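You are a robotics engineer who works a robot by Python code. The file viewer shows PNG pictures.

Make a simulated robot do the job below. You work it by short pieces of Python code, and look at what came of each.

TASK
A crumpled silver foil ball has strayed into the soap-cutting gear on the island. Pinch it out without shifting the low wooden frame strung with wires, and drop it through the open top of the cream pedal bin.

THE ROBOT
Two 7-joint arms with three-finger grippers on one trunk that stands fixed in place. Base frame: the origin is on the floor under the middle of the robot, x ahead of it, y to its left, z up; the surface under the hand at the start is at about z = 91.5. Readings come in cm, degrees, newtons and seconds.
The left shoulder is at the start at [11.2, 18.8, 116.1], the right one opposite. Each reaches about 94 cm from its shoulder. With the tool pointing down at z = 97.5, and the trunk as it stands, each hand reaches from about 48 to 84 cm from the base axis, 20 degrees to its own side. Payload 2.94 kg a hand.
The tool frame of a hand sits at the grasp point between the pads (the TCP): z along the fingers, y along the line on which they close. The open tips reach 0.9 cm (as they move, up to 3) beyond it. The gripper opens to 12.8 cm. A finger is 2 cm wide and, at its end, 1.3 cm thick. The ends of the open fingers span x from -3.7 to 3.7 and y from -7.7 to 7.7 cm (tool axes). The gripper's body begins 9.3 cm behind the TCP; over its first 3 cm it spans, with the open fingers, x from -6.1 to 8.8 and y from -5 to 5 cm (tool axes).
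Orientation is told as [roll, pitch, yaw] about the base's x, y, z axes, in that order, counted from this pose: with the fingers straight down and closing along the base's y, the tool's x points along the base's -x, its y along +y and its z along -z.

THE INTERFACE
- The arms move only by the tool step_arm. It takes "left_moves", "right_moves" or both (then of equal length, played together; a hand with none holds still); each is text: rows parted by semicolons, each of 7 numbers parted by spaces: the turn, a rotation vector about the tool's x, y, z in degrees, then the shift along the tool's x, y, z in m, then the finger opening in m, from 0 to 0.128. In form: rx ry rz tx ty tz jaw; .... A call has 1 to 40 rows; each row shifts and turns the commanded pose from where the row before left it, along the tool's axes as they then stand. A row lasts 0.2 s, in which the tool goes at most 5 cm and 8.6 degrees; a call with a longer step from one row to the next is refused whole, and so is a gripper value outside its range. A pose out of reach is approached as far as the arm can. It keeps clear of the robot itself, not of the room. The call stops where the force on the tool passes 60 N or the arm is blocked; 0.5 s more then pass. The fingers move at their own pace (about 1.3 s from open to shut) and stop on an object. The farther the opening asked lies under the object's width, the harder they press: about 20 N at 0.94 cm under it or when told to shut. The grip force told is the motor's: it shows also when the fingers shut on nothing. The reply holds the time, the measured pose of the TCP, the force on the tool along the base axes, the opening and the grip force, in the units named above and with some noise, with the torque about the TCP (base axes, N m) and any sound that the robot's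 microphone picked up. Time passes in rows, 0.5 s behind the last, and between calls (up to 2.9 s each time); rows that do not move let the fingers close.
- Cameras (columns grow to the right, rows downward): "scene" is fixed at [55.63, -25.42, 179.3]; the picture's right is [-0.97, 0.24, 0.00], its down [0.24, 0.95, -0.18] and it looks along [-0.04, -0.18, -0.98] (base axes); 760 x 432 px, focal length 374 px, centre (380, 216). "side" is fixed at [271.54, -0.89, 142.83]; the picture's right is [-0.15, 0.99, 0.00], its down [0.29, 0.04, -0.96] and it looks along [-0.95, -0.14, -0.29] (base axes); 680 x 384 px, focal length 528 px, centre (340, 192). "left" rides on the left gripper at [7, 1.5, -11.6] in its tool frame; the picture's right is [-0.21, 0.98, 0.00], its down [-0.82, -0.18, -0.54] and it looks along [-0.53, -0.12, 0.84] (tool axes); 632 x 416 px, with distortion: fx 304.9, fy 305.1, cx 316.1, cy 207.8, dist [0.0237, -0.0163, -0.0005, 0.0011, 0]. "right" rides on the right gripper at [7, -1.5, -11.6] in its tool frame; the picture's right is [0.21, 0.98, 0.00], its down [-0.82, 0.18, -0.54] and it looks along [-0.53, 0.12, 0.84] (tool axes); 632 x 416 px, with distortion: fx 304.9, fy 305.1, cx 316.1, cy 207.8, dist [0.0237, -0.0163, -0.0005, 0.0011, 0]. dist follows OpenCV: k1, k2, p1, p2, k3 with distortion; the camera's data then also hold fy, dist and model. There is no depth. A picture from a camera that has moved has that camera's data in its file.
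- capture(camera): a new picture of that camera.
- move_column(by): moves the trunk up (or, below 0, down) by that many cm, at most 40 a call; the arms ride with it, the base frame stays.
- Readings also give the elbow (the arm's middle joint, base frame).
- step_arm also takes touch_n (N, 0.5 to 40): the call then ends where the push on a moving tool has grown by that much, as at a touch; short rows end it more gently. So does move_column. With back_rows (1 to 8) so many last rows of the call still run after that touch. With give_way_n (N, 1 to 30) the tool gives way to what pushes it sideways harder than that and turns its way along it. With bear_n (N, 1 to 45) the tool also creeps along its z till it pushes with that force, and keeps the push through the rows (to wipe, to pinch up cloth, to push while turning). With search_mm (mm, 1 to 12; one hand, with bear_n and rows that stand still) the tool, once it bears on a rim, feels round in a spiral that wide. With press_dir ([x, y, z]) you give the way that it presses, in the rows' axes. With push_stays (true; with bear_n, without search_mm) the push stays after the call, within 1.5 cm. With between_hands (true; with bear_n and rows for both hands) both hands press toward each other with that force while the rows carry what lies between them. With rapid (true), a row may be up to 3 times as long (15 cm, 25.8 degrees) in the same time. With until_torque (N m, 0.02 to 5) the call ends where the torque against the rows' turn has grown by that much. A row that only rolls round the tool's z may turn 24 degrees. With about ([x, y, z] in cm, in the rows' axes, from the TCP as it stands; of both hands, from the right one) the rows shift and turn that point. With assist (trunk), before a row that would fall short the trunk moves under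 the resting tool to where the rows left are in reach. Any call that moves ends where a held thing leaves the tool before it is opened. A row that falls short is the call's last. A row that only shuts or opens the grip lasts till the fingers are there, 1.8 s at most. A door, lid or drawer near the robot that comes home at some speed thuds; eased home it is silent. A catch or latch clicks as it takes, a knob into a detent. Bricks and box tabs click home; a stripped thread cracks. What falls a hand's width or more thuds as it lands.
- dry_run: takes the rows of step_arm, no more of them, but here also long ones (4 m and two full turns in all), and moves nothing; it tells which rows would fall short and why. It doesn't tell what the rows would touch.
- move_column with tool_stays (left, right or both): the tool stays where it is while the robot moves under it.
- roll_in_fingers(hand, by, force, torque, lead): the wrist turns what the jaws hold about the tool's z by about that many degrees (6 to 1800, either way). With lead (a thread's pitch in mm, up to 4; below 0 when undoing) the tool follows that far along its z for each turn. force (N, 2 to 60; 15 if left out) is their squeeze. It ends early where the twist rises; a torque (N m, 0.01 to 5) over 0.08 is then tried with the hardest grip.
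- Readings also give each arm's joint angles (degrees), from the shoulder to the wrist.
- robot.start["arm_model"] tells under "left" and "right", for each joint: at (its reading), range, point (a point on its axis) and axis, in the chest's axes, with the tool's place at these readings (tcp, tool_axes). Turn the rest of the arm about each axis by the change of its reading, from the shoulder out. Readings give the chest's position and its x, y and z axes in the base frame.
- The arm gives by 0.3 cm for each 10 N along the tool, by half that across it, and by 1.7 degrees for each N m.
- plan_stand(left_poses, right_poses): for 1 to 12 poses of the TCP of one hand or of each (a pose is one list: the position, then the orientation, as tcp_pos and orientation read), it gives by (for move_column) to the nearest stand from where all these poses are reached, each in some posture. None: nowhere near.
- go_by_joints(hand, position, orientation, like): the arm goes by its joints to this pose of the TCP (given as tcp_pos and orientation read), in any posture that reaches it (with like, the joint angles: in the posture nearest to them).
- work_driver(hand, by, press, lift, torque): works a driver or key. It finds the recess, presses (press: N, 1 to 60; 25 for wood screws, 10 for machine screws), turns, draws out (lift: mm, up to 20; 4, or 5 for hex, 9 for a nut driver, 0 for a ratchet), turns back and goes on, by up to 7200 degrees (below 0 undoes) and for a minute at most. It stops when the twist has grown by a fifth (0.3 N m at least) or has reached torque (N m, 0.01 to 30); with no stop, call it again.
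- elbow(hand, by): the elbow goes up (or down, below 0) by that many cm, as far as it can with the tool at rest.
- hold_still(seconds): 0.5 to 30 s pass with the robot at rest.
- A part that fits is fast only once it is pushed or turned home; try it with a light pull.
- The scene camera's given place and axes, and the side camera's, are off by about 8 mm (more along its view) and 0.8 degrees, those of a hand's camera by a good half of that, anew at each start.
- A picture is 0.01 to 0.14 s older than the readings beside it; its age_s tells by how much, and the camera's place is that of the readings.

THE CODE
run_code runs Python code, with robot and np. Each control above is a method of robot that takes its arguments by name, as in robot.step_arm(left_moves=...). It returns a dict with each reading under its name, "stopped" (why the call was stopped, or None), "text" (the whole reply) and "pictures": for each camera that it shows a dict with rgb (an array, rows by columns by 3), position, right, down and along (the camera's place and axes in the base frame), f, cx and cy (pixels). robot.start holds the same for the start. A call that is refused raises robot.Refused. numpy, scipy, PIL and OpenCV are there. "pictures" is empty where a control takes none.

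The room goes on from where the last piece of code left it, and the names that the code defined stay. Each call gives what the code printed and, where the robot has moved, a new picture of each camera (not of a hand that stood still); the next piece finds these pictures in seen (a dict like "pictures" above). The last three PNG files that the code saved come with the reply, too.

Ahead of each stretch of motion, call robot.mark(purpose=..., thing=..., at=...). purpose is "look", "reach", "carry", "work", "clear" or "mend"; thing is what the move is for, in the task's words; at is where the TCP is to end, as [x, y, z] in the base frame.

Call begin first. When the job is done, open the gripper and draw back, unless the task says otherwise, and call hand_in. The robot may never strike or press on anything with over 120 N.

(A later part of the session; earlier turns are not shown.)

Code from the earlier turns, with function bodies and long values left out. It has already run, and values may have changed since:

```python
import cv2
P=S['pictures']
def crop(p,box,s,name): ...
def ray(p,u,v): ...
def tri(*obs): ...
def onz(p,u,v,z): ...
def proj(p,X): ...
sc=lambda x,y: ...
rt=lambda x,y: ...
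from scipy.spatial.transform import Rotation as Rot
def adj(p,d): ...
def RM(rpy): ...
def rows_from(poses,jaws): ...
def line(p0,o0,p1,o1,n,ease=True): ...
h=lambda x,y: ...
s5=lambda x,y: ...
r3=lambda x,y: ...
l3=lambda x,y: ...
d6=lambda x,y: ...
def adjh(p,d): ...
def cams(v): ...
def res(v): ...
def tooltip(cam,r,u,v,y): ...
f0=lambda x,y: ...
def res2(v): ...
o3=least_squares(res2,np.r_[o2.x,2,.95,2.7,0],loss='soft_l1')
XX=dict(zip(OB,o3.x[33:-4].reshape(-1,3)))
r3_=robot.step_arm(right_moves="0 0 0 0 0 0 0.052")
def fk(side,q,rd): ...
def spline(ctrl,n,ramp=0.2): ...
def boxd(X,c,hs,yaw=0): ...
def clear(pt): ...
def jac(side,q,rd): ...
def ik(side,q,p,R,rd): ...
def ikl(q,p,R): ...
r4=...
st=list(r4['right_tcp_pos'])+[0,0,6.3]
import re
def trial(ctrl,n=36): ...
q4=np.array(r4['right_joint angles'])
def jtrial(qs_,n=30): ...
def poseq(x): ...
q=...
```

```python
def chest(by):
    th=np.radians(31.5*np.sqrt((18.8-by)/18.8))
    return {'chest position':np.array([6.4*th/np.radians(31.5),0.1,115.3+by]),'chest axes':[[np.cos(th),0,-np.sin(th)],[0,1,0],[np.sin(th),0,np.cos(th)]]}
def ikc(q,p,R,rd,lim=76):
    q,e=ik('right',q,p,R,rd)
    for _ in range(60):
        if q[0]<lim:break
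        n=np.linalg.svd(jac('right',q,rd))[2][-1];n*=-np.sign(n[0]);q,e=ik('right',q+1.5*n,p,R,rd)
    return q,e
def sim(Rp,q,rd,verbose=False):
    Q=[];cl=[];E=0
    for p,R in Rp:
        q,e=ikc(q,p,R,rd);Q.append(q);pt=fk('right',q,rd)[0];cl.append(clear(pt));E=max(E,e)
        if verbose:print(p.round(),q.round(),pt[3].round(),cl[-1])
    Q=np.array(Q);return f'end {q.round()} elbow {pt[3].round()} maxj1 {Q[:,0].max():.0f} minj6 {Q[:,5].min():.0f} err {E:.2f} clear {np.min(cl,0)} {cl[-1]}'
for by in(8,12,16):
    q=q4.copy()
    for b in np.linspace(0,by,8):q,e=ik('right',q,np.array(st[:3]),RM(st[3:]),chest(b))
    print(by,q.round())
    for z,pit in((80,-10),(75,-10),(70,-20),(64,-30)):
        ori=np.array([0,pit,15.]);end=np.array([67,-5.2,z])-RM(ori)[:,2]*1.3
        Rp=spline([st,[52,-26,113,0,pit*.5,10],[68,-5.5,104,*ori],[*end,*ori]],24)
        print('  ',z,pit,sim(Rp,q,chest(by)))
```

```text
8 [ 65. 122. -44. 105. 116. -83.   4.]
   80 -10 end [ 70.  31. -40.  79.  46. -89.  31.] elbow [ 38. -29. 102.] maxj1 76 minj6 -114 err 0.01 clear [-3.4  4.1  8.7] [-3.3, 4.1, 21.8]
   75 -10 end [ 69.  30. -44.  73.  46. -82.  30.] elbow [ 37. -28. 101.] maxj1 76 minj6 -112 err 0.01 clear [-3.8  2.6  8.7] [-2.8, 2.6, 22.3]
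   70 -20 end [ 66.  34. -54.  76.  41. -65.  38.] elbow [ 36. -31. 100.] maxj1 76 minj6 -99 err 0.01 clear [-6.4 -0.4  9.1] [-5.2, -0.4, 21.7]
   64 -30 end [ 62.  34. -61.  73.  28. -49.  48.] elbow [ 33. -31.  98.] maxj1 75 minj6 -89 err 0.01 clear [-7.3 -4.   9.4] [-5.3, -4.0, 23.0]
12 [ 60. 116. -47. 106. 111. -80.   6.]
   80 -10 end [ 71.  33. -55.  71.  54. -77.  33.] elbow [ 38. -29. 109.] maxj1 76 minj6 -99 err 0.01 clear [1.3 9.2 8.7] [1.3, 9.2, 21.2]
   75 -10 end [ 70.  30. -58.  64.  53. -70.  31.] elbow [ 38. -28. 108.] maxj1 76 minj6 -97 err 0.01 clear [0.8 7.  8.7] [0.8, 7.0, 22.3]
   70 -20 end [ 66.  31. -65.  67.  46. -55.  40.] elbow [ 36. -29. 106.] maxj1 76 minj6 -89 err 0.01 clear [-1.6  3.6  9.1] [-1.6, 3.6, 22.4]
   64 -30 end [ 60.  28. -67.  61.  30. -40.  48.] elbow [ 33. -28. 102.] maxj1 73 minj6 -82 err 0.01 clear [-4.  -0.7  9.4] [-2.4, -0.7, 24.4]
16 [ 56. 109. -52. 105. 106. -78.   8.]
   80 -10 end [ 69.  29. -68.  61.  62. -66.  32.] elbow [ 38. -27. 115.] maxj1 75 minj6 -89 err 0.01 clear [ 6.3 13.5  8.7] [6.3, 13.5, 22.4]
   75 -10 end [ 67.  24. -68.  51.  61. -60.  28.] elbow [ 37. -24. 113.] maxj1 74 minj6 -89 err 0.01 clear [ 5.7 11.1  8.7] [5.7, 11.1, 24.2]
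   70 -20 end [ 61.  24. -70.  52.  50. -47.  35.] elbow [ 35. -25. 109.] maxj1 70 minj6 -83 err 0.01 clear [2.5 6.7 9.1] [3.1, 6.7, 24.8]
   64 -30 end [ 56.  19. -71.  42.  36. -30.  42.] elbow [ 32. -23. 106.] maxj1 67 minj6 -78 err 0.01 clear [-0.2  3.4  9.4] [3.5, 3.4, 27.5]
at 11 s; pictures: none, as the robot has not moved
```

```python
robot.mark(purpose="carry",thing="crumpled silver foil ball",at=[67,-5.2,72])
r5=robot.move_column(by=16,tool_stays="both");print(r5['text'])
```

```text
clock: 14.3
left_tcp_pos: [42.6, 18.16, 114.52]
left_orientation: [0.0, 0.2, 11.9]
left_ft_force: [1.0, -1.1, 0.5]
left_ft_torque: [-0.02, 0.01, -0.01]
left_width: 12.79
left_finger_force: 0.1
left_joint angles: [95.1, 79.6, -71.2, 125.6, -79.3, 86.3, -100.6]
left_elbow: [26.94, 47.63, 139.85]
right_tcp_pos: [43.82, -48.97, 112.22]
right_orientation: [0.2, 0.1, 6.1]
right_ft_force: [-0.3, -0.3, -0.2]
right_ft_torque: [0.01, 0.01, 0.0]
right_width: 5.94
right_finger_force: 11.9
right_joint angles: [57.4, 105.9, -50.5, 101.6, 104.3, -79.9, 8.1]
right_elbow: [11.03, -54.06, 141.32]
trunk travel left (down, up): [-51.9, 2.8]
chest position: [0.69, 0.09, 131.8]
chest axes: [[0.9723, 0.0, -0.2339], [0.0, 1.0, 0.0], [0.2339, 0.0, 0.9723]]
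at 14 s; pictures: scene, side
```

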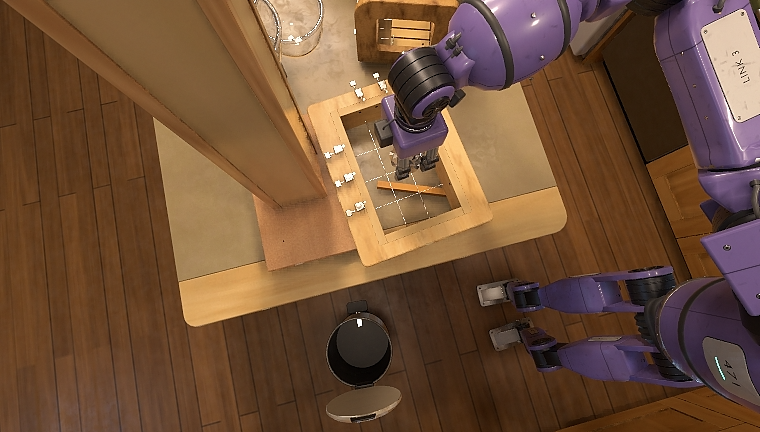

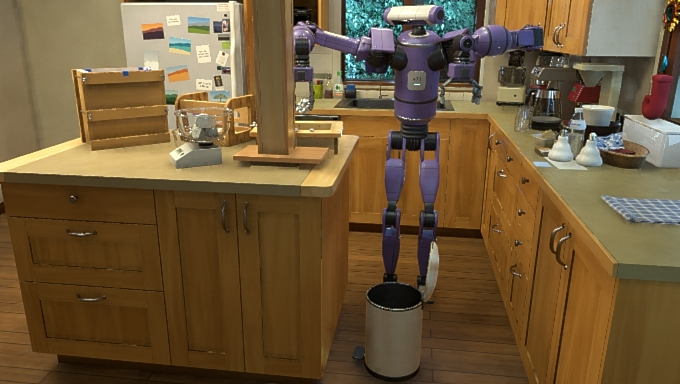

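```python
st=list(r5['right_tcp_pos'])+[0,0,6.2];q5=np.array(r5['right_joint angles'])
plans={}
for z,pit in((80,-15),(76,-20),(72,-25),(69,-30),(66,-35),(64,-40)):
    ori=np.array([0,pit,5.]);end=np.array([66.5,-5.0,z])-RM(ori)[:,2]*1.3
    Rp=spline([st,[51,-25,113,0,pit*.3,6],[70,-5,104,*(ori*.7)],[*end,*ori]],28);plans[z]=Rp
    print(z,pit,sim(Rp,q5,r5));print('    ',robot.dry_run(right_moves=rows_from(Rp,[.052]*28))['text'])
```

```text
80 -15 end [ 69.  28. -66.  62.  54. -64.  45.] elbow [ 36. -27. 114.] maxj1 76 minj6 -89 err 0.00 clear [ 6.2 13.1  8.8] [6.2, 13.1, 24.0]
     every row is in reach
76 -20 end [ 66.  27. -70.  60.  48. -56.  50.] elbow [ 35. -27. 113.] maxj1 76 minj6 -88 err 0.00 clear [ 4.7 10.4  9. ] [4.7, 10.4, 24.7]
     every row is in reach
72 -25 end [ 63.  25. -71.  56.  40. -48.  54.] elbow [ 33. -26. 110.] maxj1 74 minj6 -86 err 0.00 clear [3.6 7.7 9. ] [3.6, 7.7, 26.1]
     every row is in reach
69 -30 end [ 60.  22. -71.  52.  30. -42.  59.] elbow [ 32. -25. 108.] maxj1 73 minj6 -84 err 0.01 clear [2.7 5.7 9.1] [3.3, 5.7, 27.6]
     every row is in reach
66 -35 end [ 57.  18. -71.  46.  19. -35.  66.] elbow [ 30. -23. 106.] maxj1 71 minj6 -83 err 0.00 clear [1.8 4.4 9.2] [4.1, 4.4, 29.5]
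     every row is in reach
64 -40 end [ 54.  15. -70.  39.   6. -29.  75.] elbow [ 29. -21. 105.] maxj1 70 minj6 -81 err 0.01 clear [0.9 3.5 9.3] [5.4, 4.0, 31.4]
     every row is in reach
at 14 s; pictures: scene, side
```

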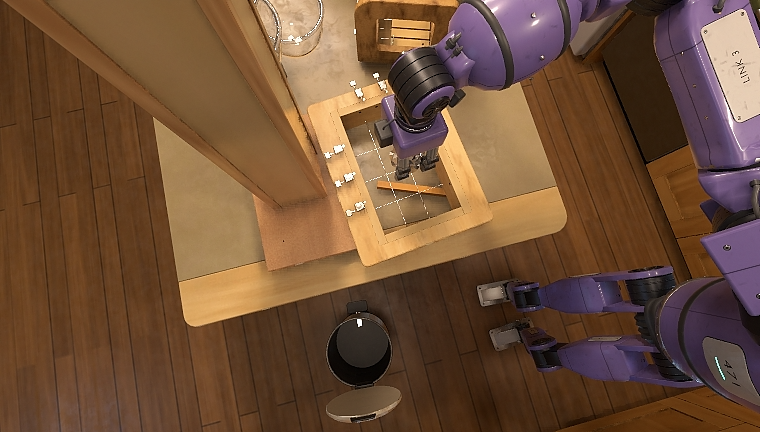

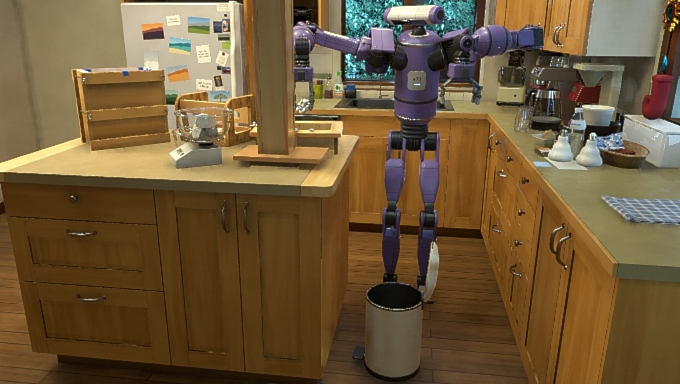

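```python
ori=np.array([0,-29,-5.]);end=np.array([66.8,-5.0,68])-RM(ori)[:,2]*1.3
m_=[66.8,-4.5,95,0,0,0]
P1=spline([st,[51,-26,113,0,0,4],[64,-7,108,0,0,1],m_],20,0.22)
P2=spline([m_,[66.6,-4.7,80,0,-8,-2],[*end,*ori]],10,0.35)
for lim in(76,70,64):print(lim,sim(P1,q5,r5) if lim==76 else '');
for lim in(76,70,64):
    ikc.__defaults__=(lim,);print(lim,sim(P1,q5,r5),'\n  ',sim(P1+P2[1:],q5,r5))
ikc.__defaults__=(76,)
print(robot.dry_run(right_moves=rows_from(P1+P2[1:],[.052]*30))['text'])
print(max(np.linalg.norm(a[0]-b[0]) for a,b in zip(P1,P1[1:])),[p.round().tolist() for p,R in P1])
```

```text
76 end [ 76.  23. -43.  55.  55. -94.  37.] elbow [ 38. -23. 118.] maxj1 76 minj6 -103 err 0.01 clear [11.9 20.4  8.5] [12.1, 20.4, 25.2]
70 
64 
76 end [ 76.  23. -43.  55.  55. -94.  37.] elbow [ 38. -23. 118.] maxj1 76 minj6 -103 err 0.01 clear [11.9 20.4  8.5] [12.1, 20.4, 25.2] 
   end [ 56.  14. -56.  45.  20. -47.  59.] elbow [ 30. -21. 106.] maxj1 76 minj6 -103 err 0.01 clear [5.2 6.4 8.5] [5.9, 6.4, 31.2]
70 end [  70.   13.  -20.   55.   31. -103.   28.] elbow [ 37. -19. 114.] maxj1 70 minj6 -111 err 0.01 clear [ 8.9 17.3  8.5] [11.5, 17.5, 28.9] 
   end [ 49.   7. -31.  45.   4. -50.  45.] elbow [ 27. -18. 103.] maxj1 70 minj6 -111 err 0.01 clear [7.5 7.2 8.5] [8.4, 7.2, 34.5]
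64 end [  68.    4.   -1.   55.   10. -106.   18.] elbow [ 35. -14. 112.] maxj1 68 minj6 -125 err 0.01 clear [ 6.  14.2  8.5] [14.2, 18.0, 32.7] 
   end [ 46.  -1.  -8.  44. -10. -49.  32.] elbow [ 25. -14. 102.] maxj1 68 minj6 -125 err 0.01 clear [6.  9.7 8.5] [12.4, 9.7, 36.8]
every row is in reach
3.6032207313680753 [[44.0, -49.0, 112.0], [44.0, -49.0, 112.0], [44.0, -47.0, 112.0], [45.0, -45.0, 112.0], [46.0, -43.0, 112.0], [47.0, -39.0, 112.0], [49.0, -36.0, 112.0], [50.0, -33.0, 112.0], [52.0, -30.0, 111.0], [53.0, -26.0, 111.0], [55.0, -23.0, 110.0], [56.0, -20.0, 109.0], [58.0, -17.0, 108.0], [60.0, -14.0, 107.0], [62.0, -12.0, 105.0], [63.0, -9.0, 103.0], [65.0, -7.0, 101.0], [66.0, -6.0, 98.0], [66.0, -5.0, 97.0], [67.0, -5.0, 95.0], [67.0, -4.0, 95.0]]
at 14 s; pictures: scene, side
```

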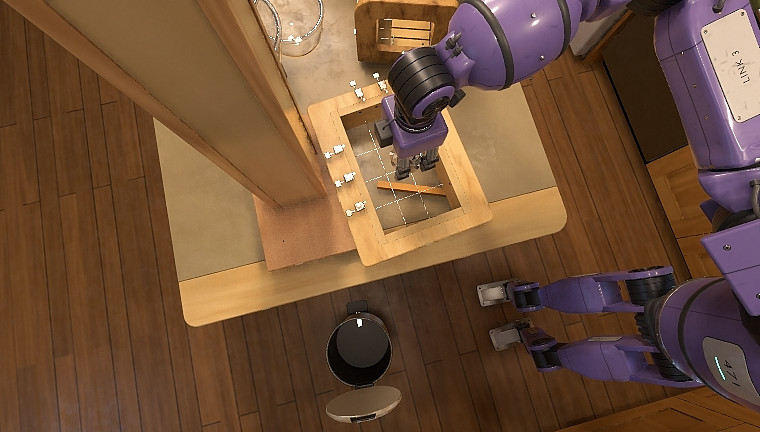

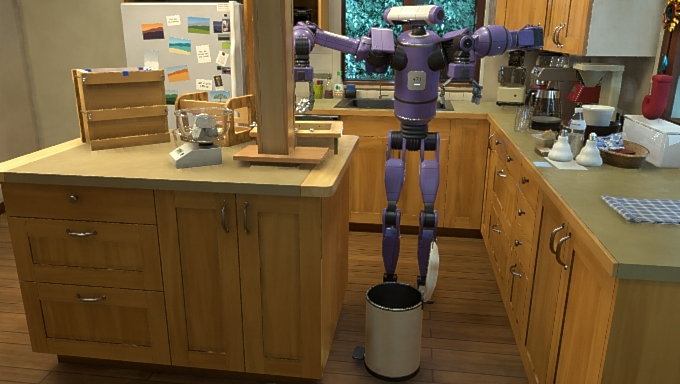

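```python
n=30
Rp=spline([st,[51,-26,113,0,0,4],[64,-7,109,0,0,1],[67.3,-4.5,94,0,0,0],[66.6,-4.7,79,0,-11,-2],[*end,*ori]],n,0.17)
ok=True
for lim in(76,70,64):
    ikc.__defaults__=(lim,);s=sim(Rp,q5,r5);print(lim,s)
    ok&=min(float(x) for x in re.search(r'clear \[([^\]]*)\]',s)[1].split())>4
ikc.__defaults__=(76,)
rr=rows_from(Rp,[.052]*n);t=robot.dry_run(right_moves=rr)['text'];print(t,ok)
if ok and t=='every row is in reach':
    robot.mark(purpose="carry",thing="crumpled silver foil ball",at=[float(x) for x in end])
    r6=robot.step_arm(right_moves=rr);print(r6['text'])
    cl=robot.capture(camera='left')['pictures']['left'];crop(cl,(0,0,632,416),1,'a.png')
```

```text
76 end [ 56.  14. -56.  45.  20. -47.  59.] elbow [ 30. -21. 106.] maxj1 76 minj6 -107 err 0.01 clear [5.2 6.4 8.6] [5.9, 6.4, 31.2]
70 end [ 50.   8. -35.  45.   6. -49.  47.] elbow [ 27. -19. 103.] maxj1 70 minj6 -117 err 0.01 clear [6.8 6.9 8.6] [7.9, 6.9, 34.0]
64 end [ 46.  -1.  -9.  44. -10. -49.  33.] elbow [ 25. -15. 102.] maxj1 68 minj6 -131 err 0.01 clear [5.9 9.6 8.6] [12.3, 9.6, 36.8]
every row is in reach True
clock: 20.7
left_tcp_pos: [42.49, 17.96, 114.56]
left_orientation: [-0.1, 0.1, 11.9]
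left_ft_force: [0.1, 0.4, 0.3]
left_ft_torque: [0.03, -0.01, 0.0]
left_width: 12.79
left_finger_force: 0.1
left_joint angles: [95.1, 79.7, -71.1, 125.7, -79.3, 86.3, -100.5]
left_elbow: [26.69, 48.06, 139.84]
right_tcp_pos: [66.15, -4.73, 69.36]
right_orientation: [0.2, -29.2, -5.0]
right_ft_force: [-0.2, 0.1, -0.4]
right_ft_torque: [0.02, 0.0, -0.01]
right_width: 5.94
right_finger_force: 12.3
right_joint angles: [63.0, 18.3, -76.6, 46.4, 31.9, -43.8, 71.5]
right_elbow: [33.0, -22.12, 108.66]
right joints allow a turn about the tool's z of: [160.0, -270.0]
trunk travel left (down, up): [-51.9, 2.8]
chest position: [0.66, 0.1, 131.82]
chest axes: [[0.9725, 0.0, -0.2329], [0.0, 1.0, 0.0], [0.2329, 0.0, 0.9725]]
at 21 s; pictures: scene, right, side, a.png
```

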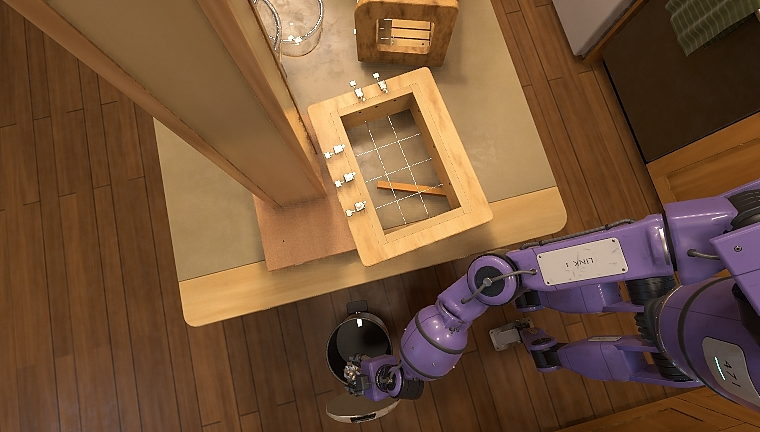

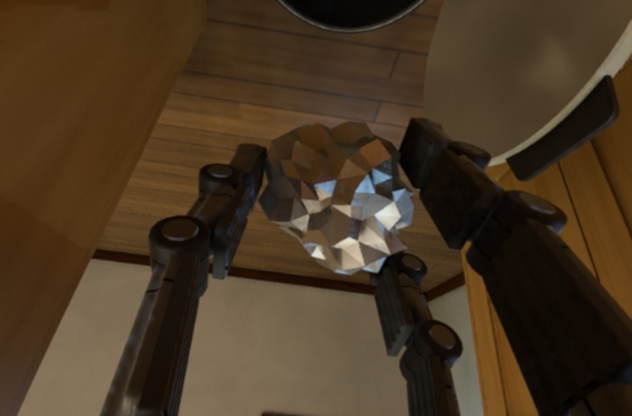

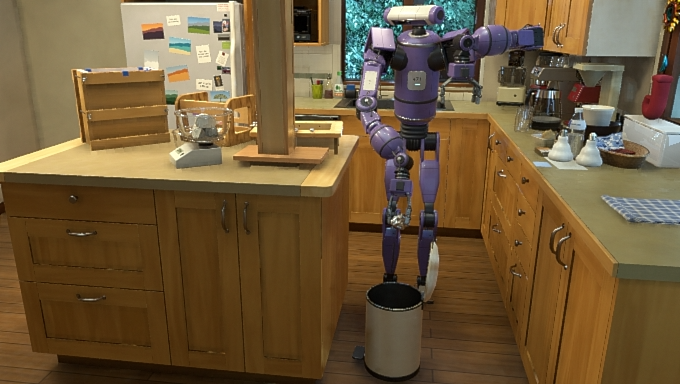

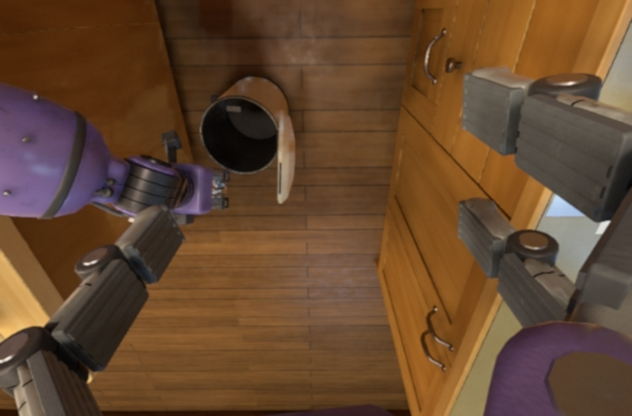

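```python
ball=np.array(r6['right_tcp_pos'])+RM(r6['right_orientation'])[:,2]*1.3
print('ball',ball.round(1),'bin',XX['bin'].round(1),'rim far edge',onz(adjh(seen['right'],o3.x[6:12]),345,31,34.3),'bin from left cam',onz(adjh(cl,o3.x[12:18]),241,135,34.3))
if np.linalg.norm(ball[:2]-XX['bin'][:2])<2:
    robot.mark(purpose="clear",thing="crumpled silver foil ball, into the cream pedal bin",at=[float(x) for x in r6['right_tcp_pos']])
    r7=robot.step_arm(right_moves="0 0 0 0 0 0 0.128");print(r7['text'])
    cl=robot.capture(camera='left')['pictures']['left'];crop(cl,(160,50,330,220),5,'a.png')
    crop(robot.capture(camera='scene')['pictures']['scene'],(300,280,440,432),6,'b.png')
```

```text
ball [66.8 -4.8 68.2] bin [67.3 -5.2 34.2] rim far edge [79.91 -3.86 34.3 ] bin from left cam [67.02 -4.82 34.3 ]
clock: 21.9
left_tcp_pos: [42.49, 17.96, 114.56]
left_orientation: [-0.1, 0.1, 11.9]
left_ft_force: [-0.4, 0.4, 0.4]
left_mean force: [0.13, -0.05, 0.11]
left_ft_torque: [-0.04, 0.02, -0.01]
left_width: 12.79
left_finger_force: 0.1
left_joint angles: [95.1, 79.7, -71.1, 125.7, -79.3, 86.3, -100.5]
left_elbow: [26.69, 48.06, 139.84]
right_tcp_pos: [66.12, -4.71, 69.35]
right_orientation: [0.2, -29.2, -5.0]
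right_ft_force: [-0.1, -0.9, 0.1]
right_mean force: [0.17, 0.17, -0.08]
right_ft_torque: [0.02, -0.02, 0.0]
right_width: 12.8
right_finger_force: 0.0
right_joint angles: [62.9, 18.2, -76.6, 46.4, 31.9, -43.8, 71.5]
right_elbow: [33.0, -22.12, 108.66]
right joints allow a turn about the tool's z of: [160.0, -270.0]
trunk travel left (down, up): [-51.9, 2.8]
chest position: [0.66, 0.1, 131.82]
chest axes: [[0.9725, 0.0, -0.233], [0.0, 1.0, 0.0], [0.233, 0.0, 0.9725]]
heard: thud
at 22 s; pictures: scene, right, side, a.png, b.png
```

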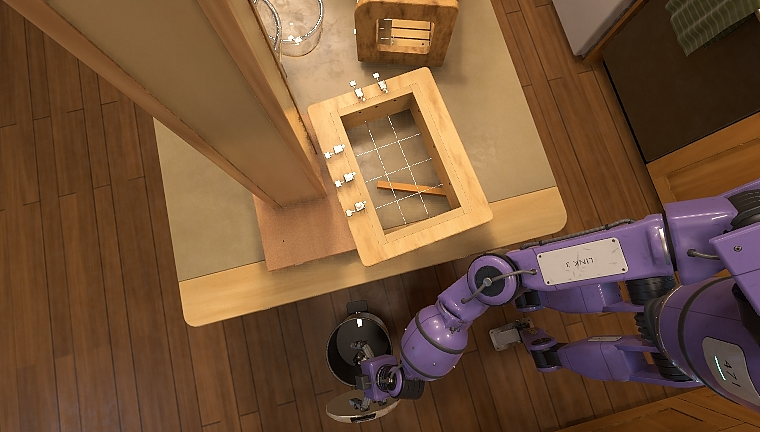

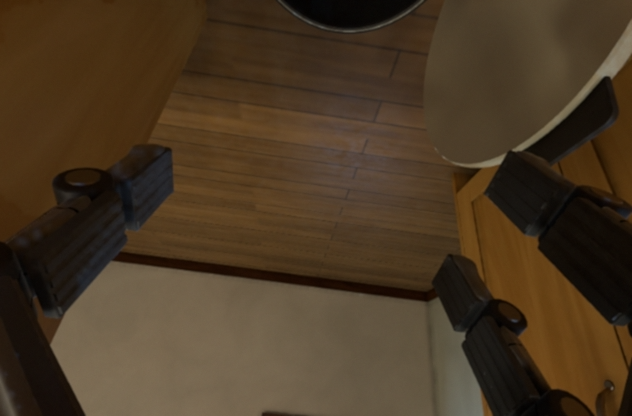

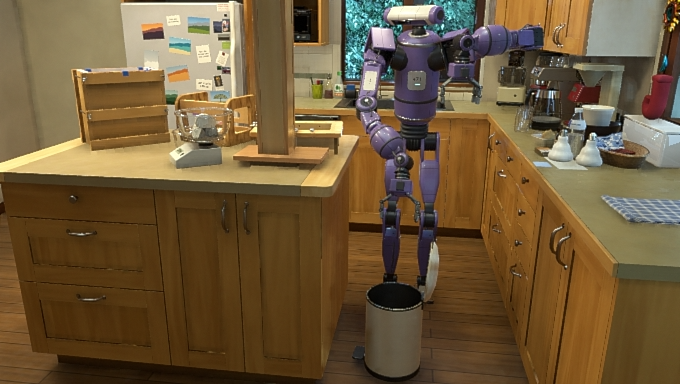

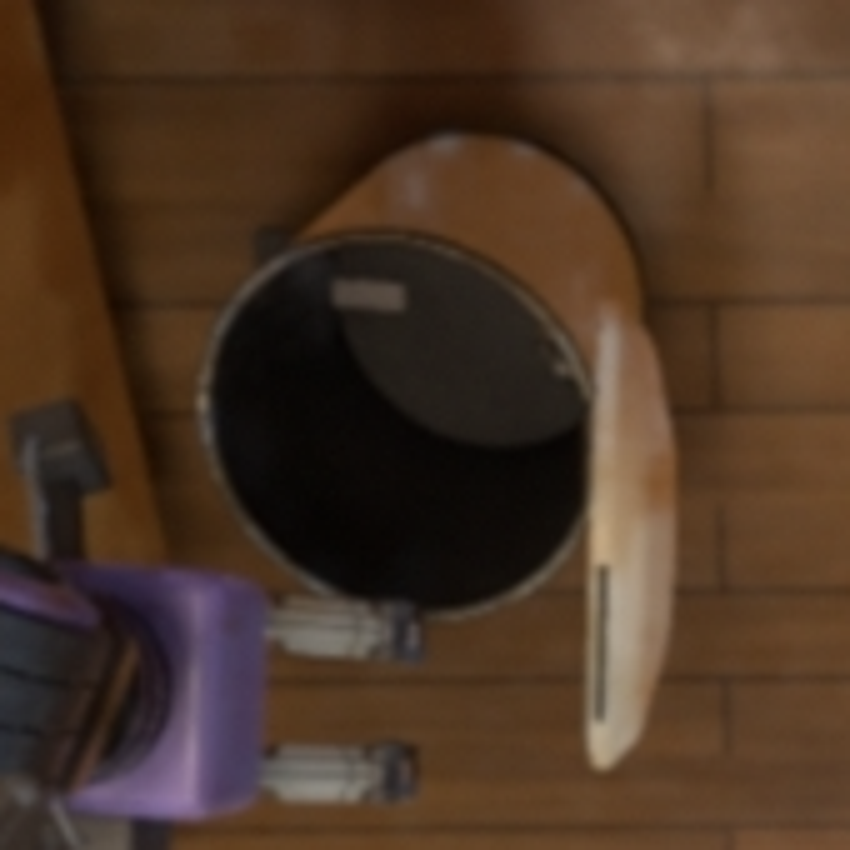

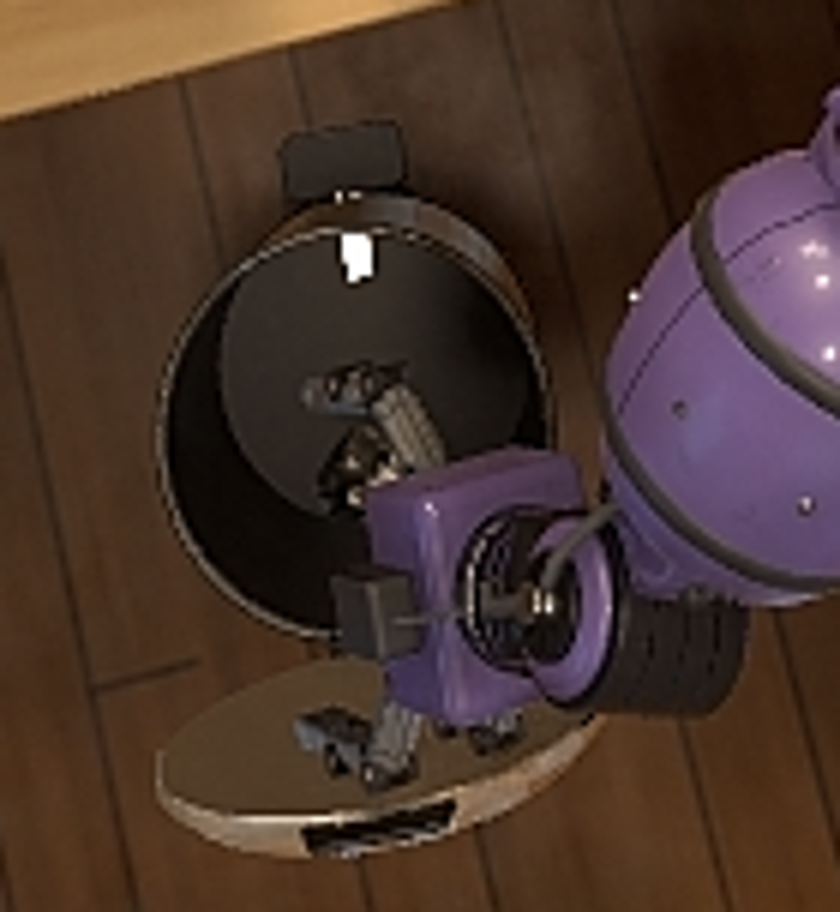

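```python
back=[66.0,-4.5,92,0,-2,0]
Rp=spline([list(r7['right_tcp_pos'])+list(r7['right_orientation']),[66.3,-4.6,80,0,-12,-2],back],10,0.3)
print(sim(Rp,np.array(r7['right_joint angles']),r7))
rr=rows_from(Rp,[.128]*10);t=robot.dry_run(right_moves=rr)['text'];print(t)
if t=='every row is in reach':
    robot.mark(purpose="clear",thing="cream pedal bin",at=back[:3])
    r8=robot.step_arm(right_moves=rr);print(r8['text'])
e_=robot.capture(camera='scene')['pictures']['scene'];crop(e_,(300,280,440,432),6,'a.png')
for name,(x0,y0,x1,y1) in dict(pegs_far=(320,138,372,220),pegs_side=(345,68,378,104),corner=(468,200,500,230),stick=(372,194,432,226),pedal=(342,296,374,328)).items():
    m=cv2.matchTemplate(e_['rgb'][y0-5:y1+5,x0-5:x1+5],P['scene']['rgb'][y0:y1,x0:x1],cv2.TM_CCOEFF_NORMED);_,v,_,l=cv2.minMaxLoc(m);print(name,np.array(l)-5,round(v,3))
```

```text
end [ 76.  27. -55.  59.  63. -86.  42.] elbow [ 38. -25. 119.] maxj1 76 minj6 -86 err 0.01 clear [ 5.8  7.8 23.8] [11.7, 19.8, 24.0]
every row is in reach
clock: 24.5
left_tcp_pos: [42.49, 17.97, 114.54]
left_orientation: [-0.1, 0.1, 11.9]
left_ft_force: [0.7, 0.2, -0.3]
left_ft_torque: [0.02, -0.01, 0.0]
left_width: 12.79
left_finger_force: 0.0
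left_joint angles: [95.0, 79.6, -71.2, 125.6, -79.4, 86.3, -100.6]
left_elbow: [26.69, 48.06, 139.84]
right_tcp_pos: [66.05, -4.6, 91.94]
right_orientation: [-0.2, -2.0, -0.2]
right_ft_force: [-0.4, -0.9, 0.1]
right_ft_torque: [0.02, -0.02, 0.02]
right_width: 12.8
right_finger_force: 0.1
right_joint angles: [80.5, 29.6, -65.9, 59.0, 72.0, -80.8, 44.8]
right_elbow: [39.6, -25.5, 121.06]
right joints allow a turn about the tool's z of: [130.0, -210.0]
trunk travel left (down, up): [-51.9, 2.8]
chest position: [0.64, 0.11, 131.85]
chest axes: [[0.9728, 0.0, -0.2318], [0.0, 1.0, -0.0001], [0.2318, 0.0001, 0.9728]]
pegs_far [0 0] 0.994
pegs_side [0 0] 0.995
corner [0 0] 0.798
stick [0 0] 0.93
pedal [0 0] 0.939
at 25 s; pictures: scene, right, side, a.png
```

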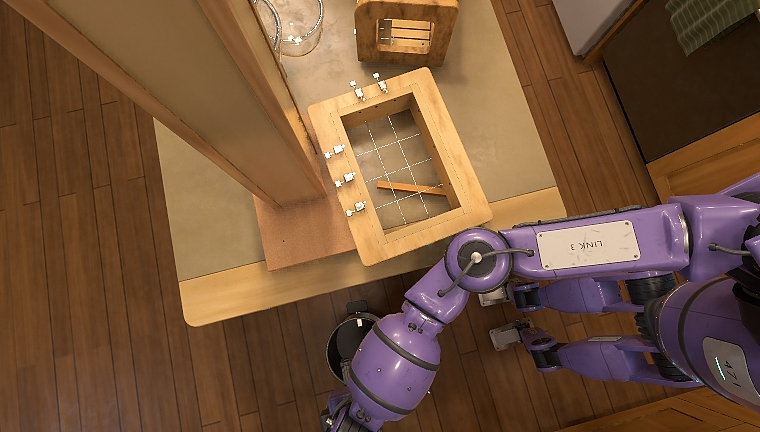

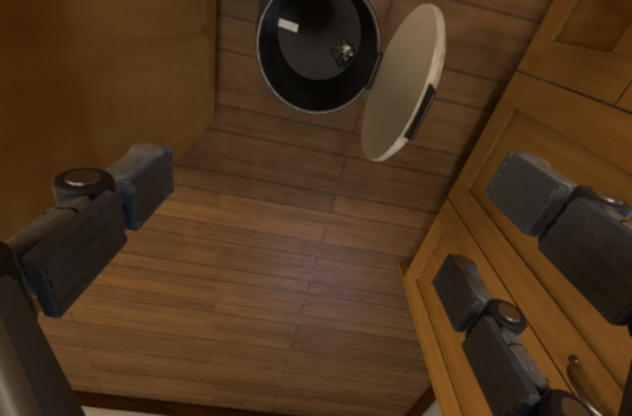

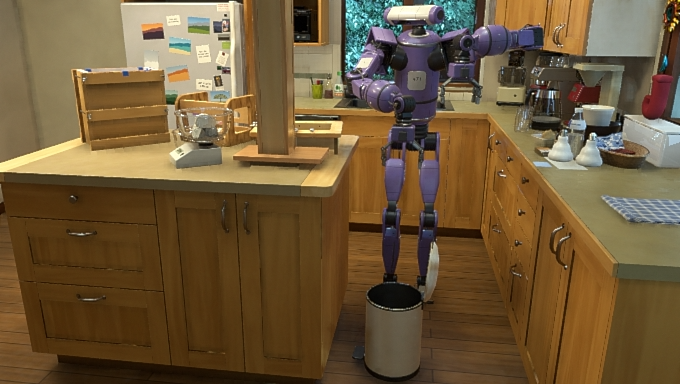

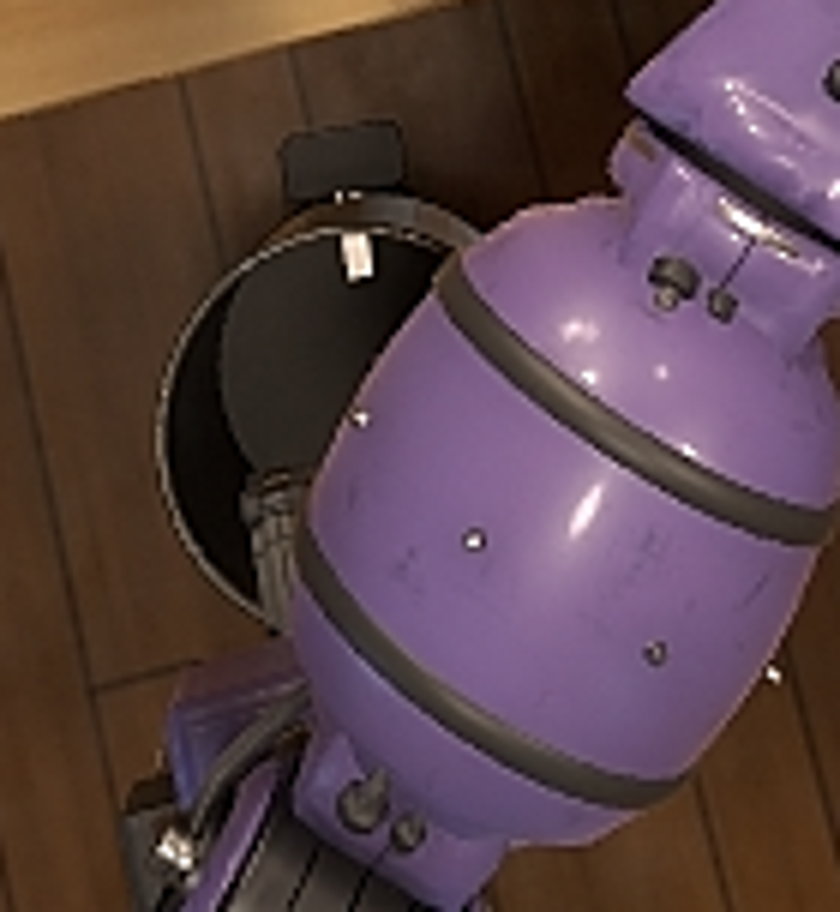

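Request:
hand_in()

```text
Handed in.
```

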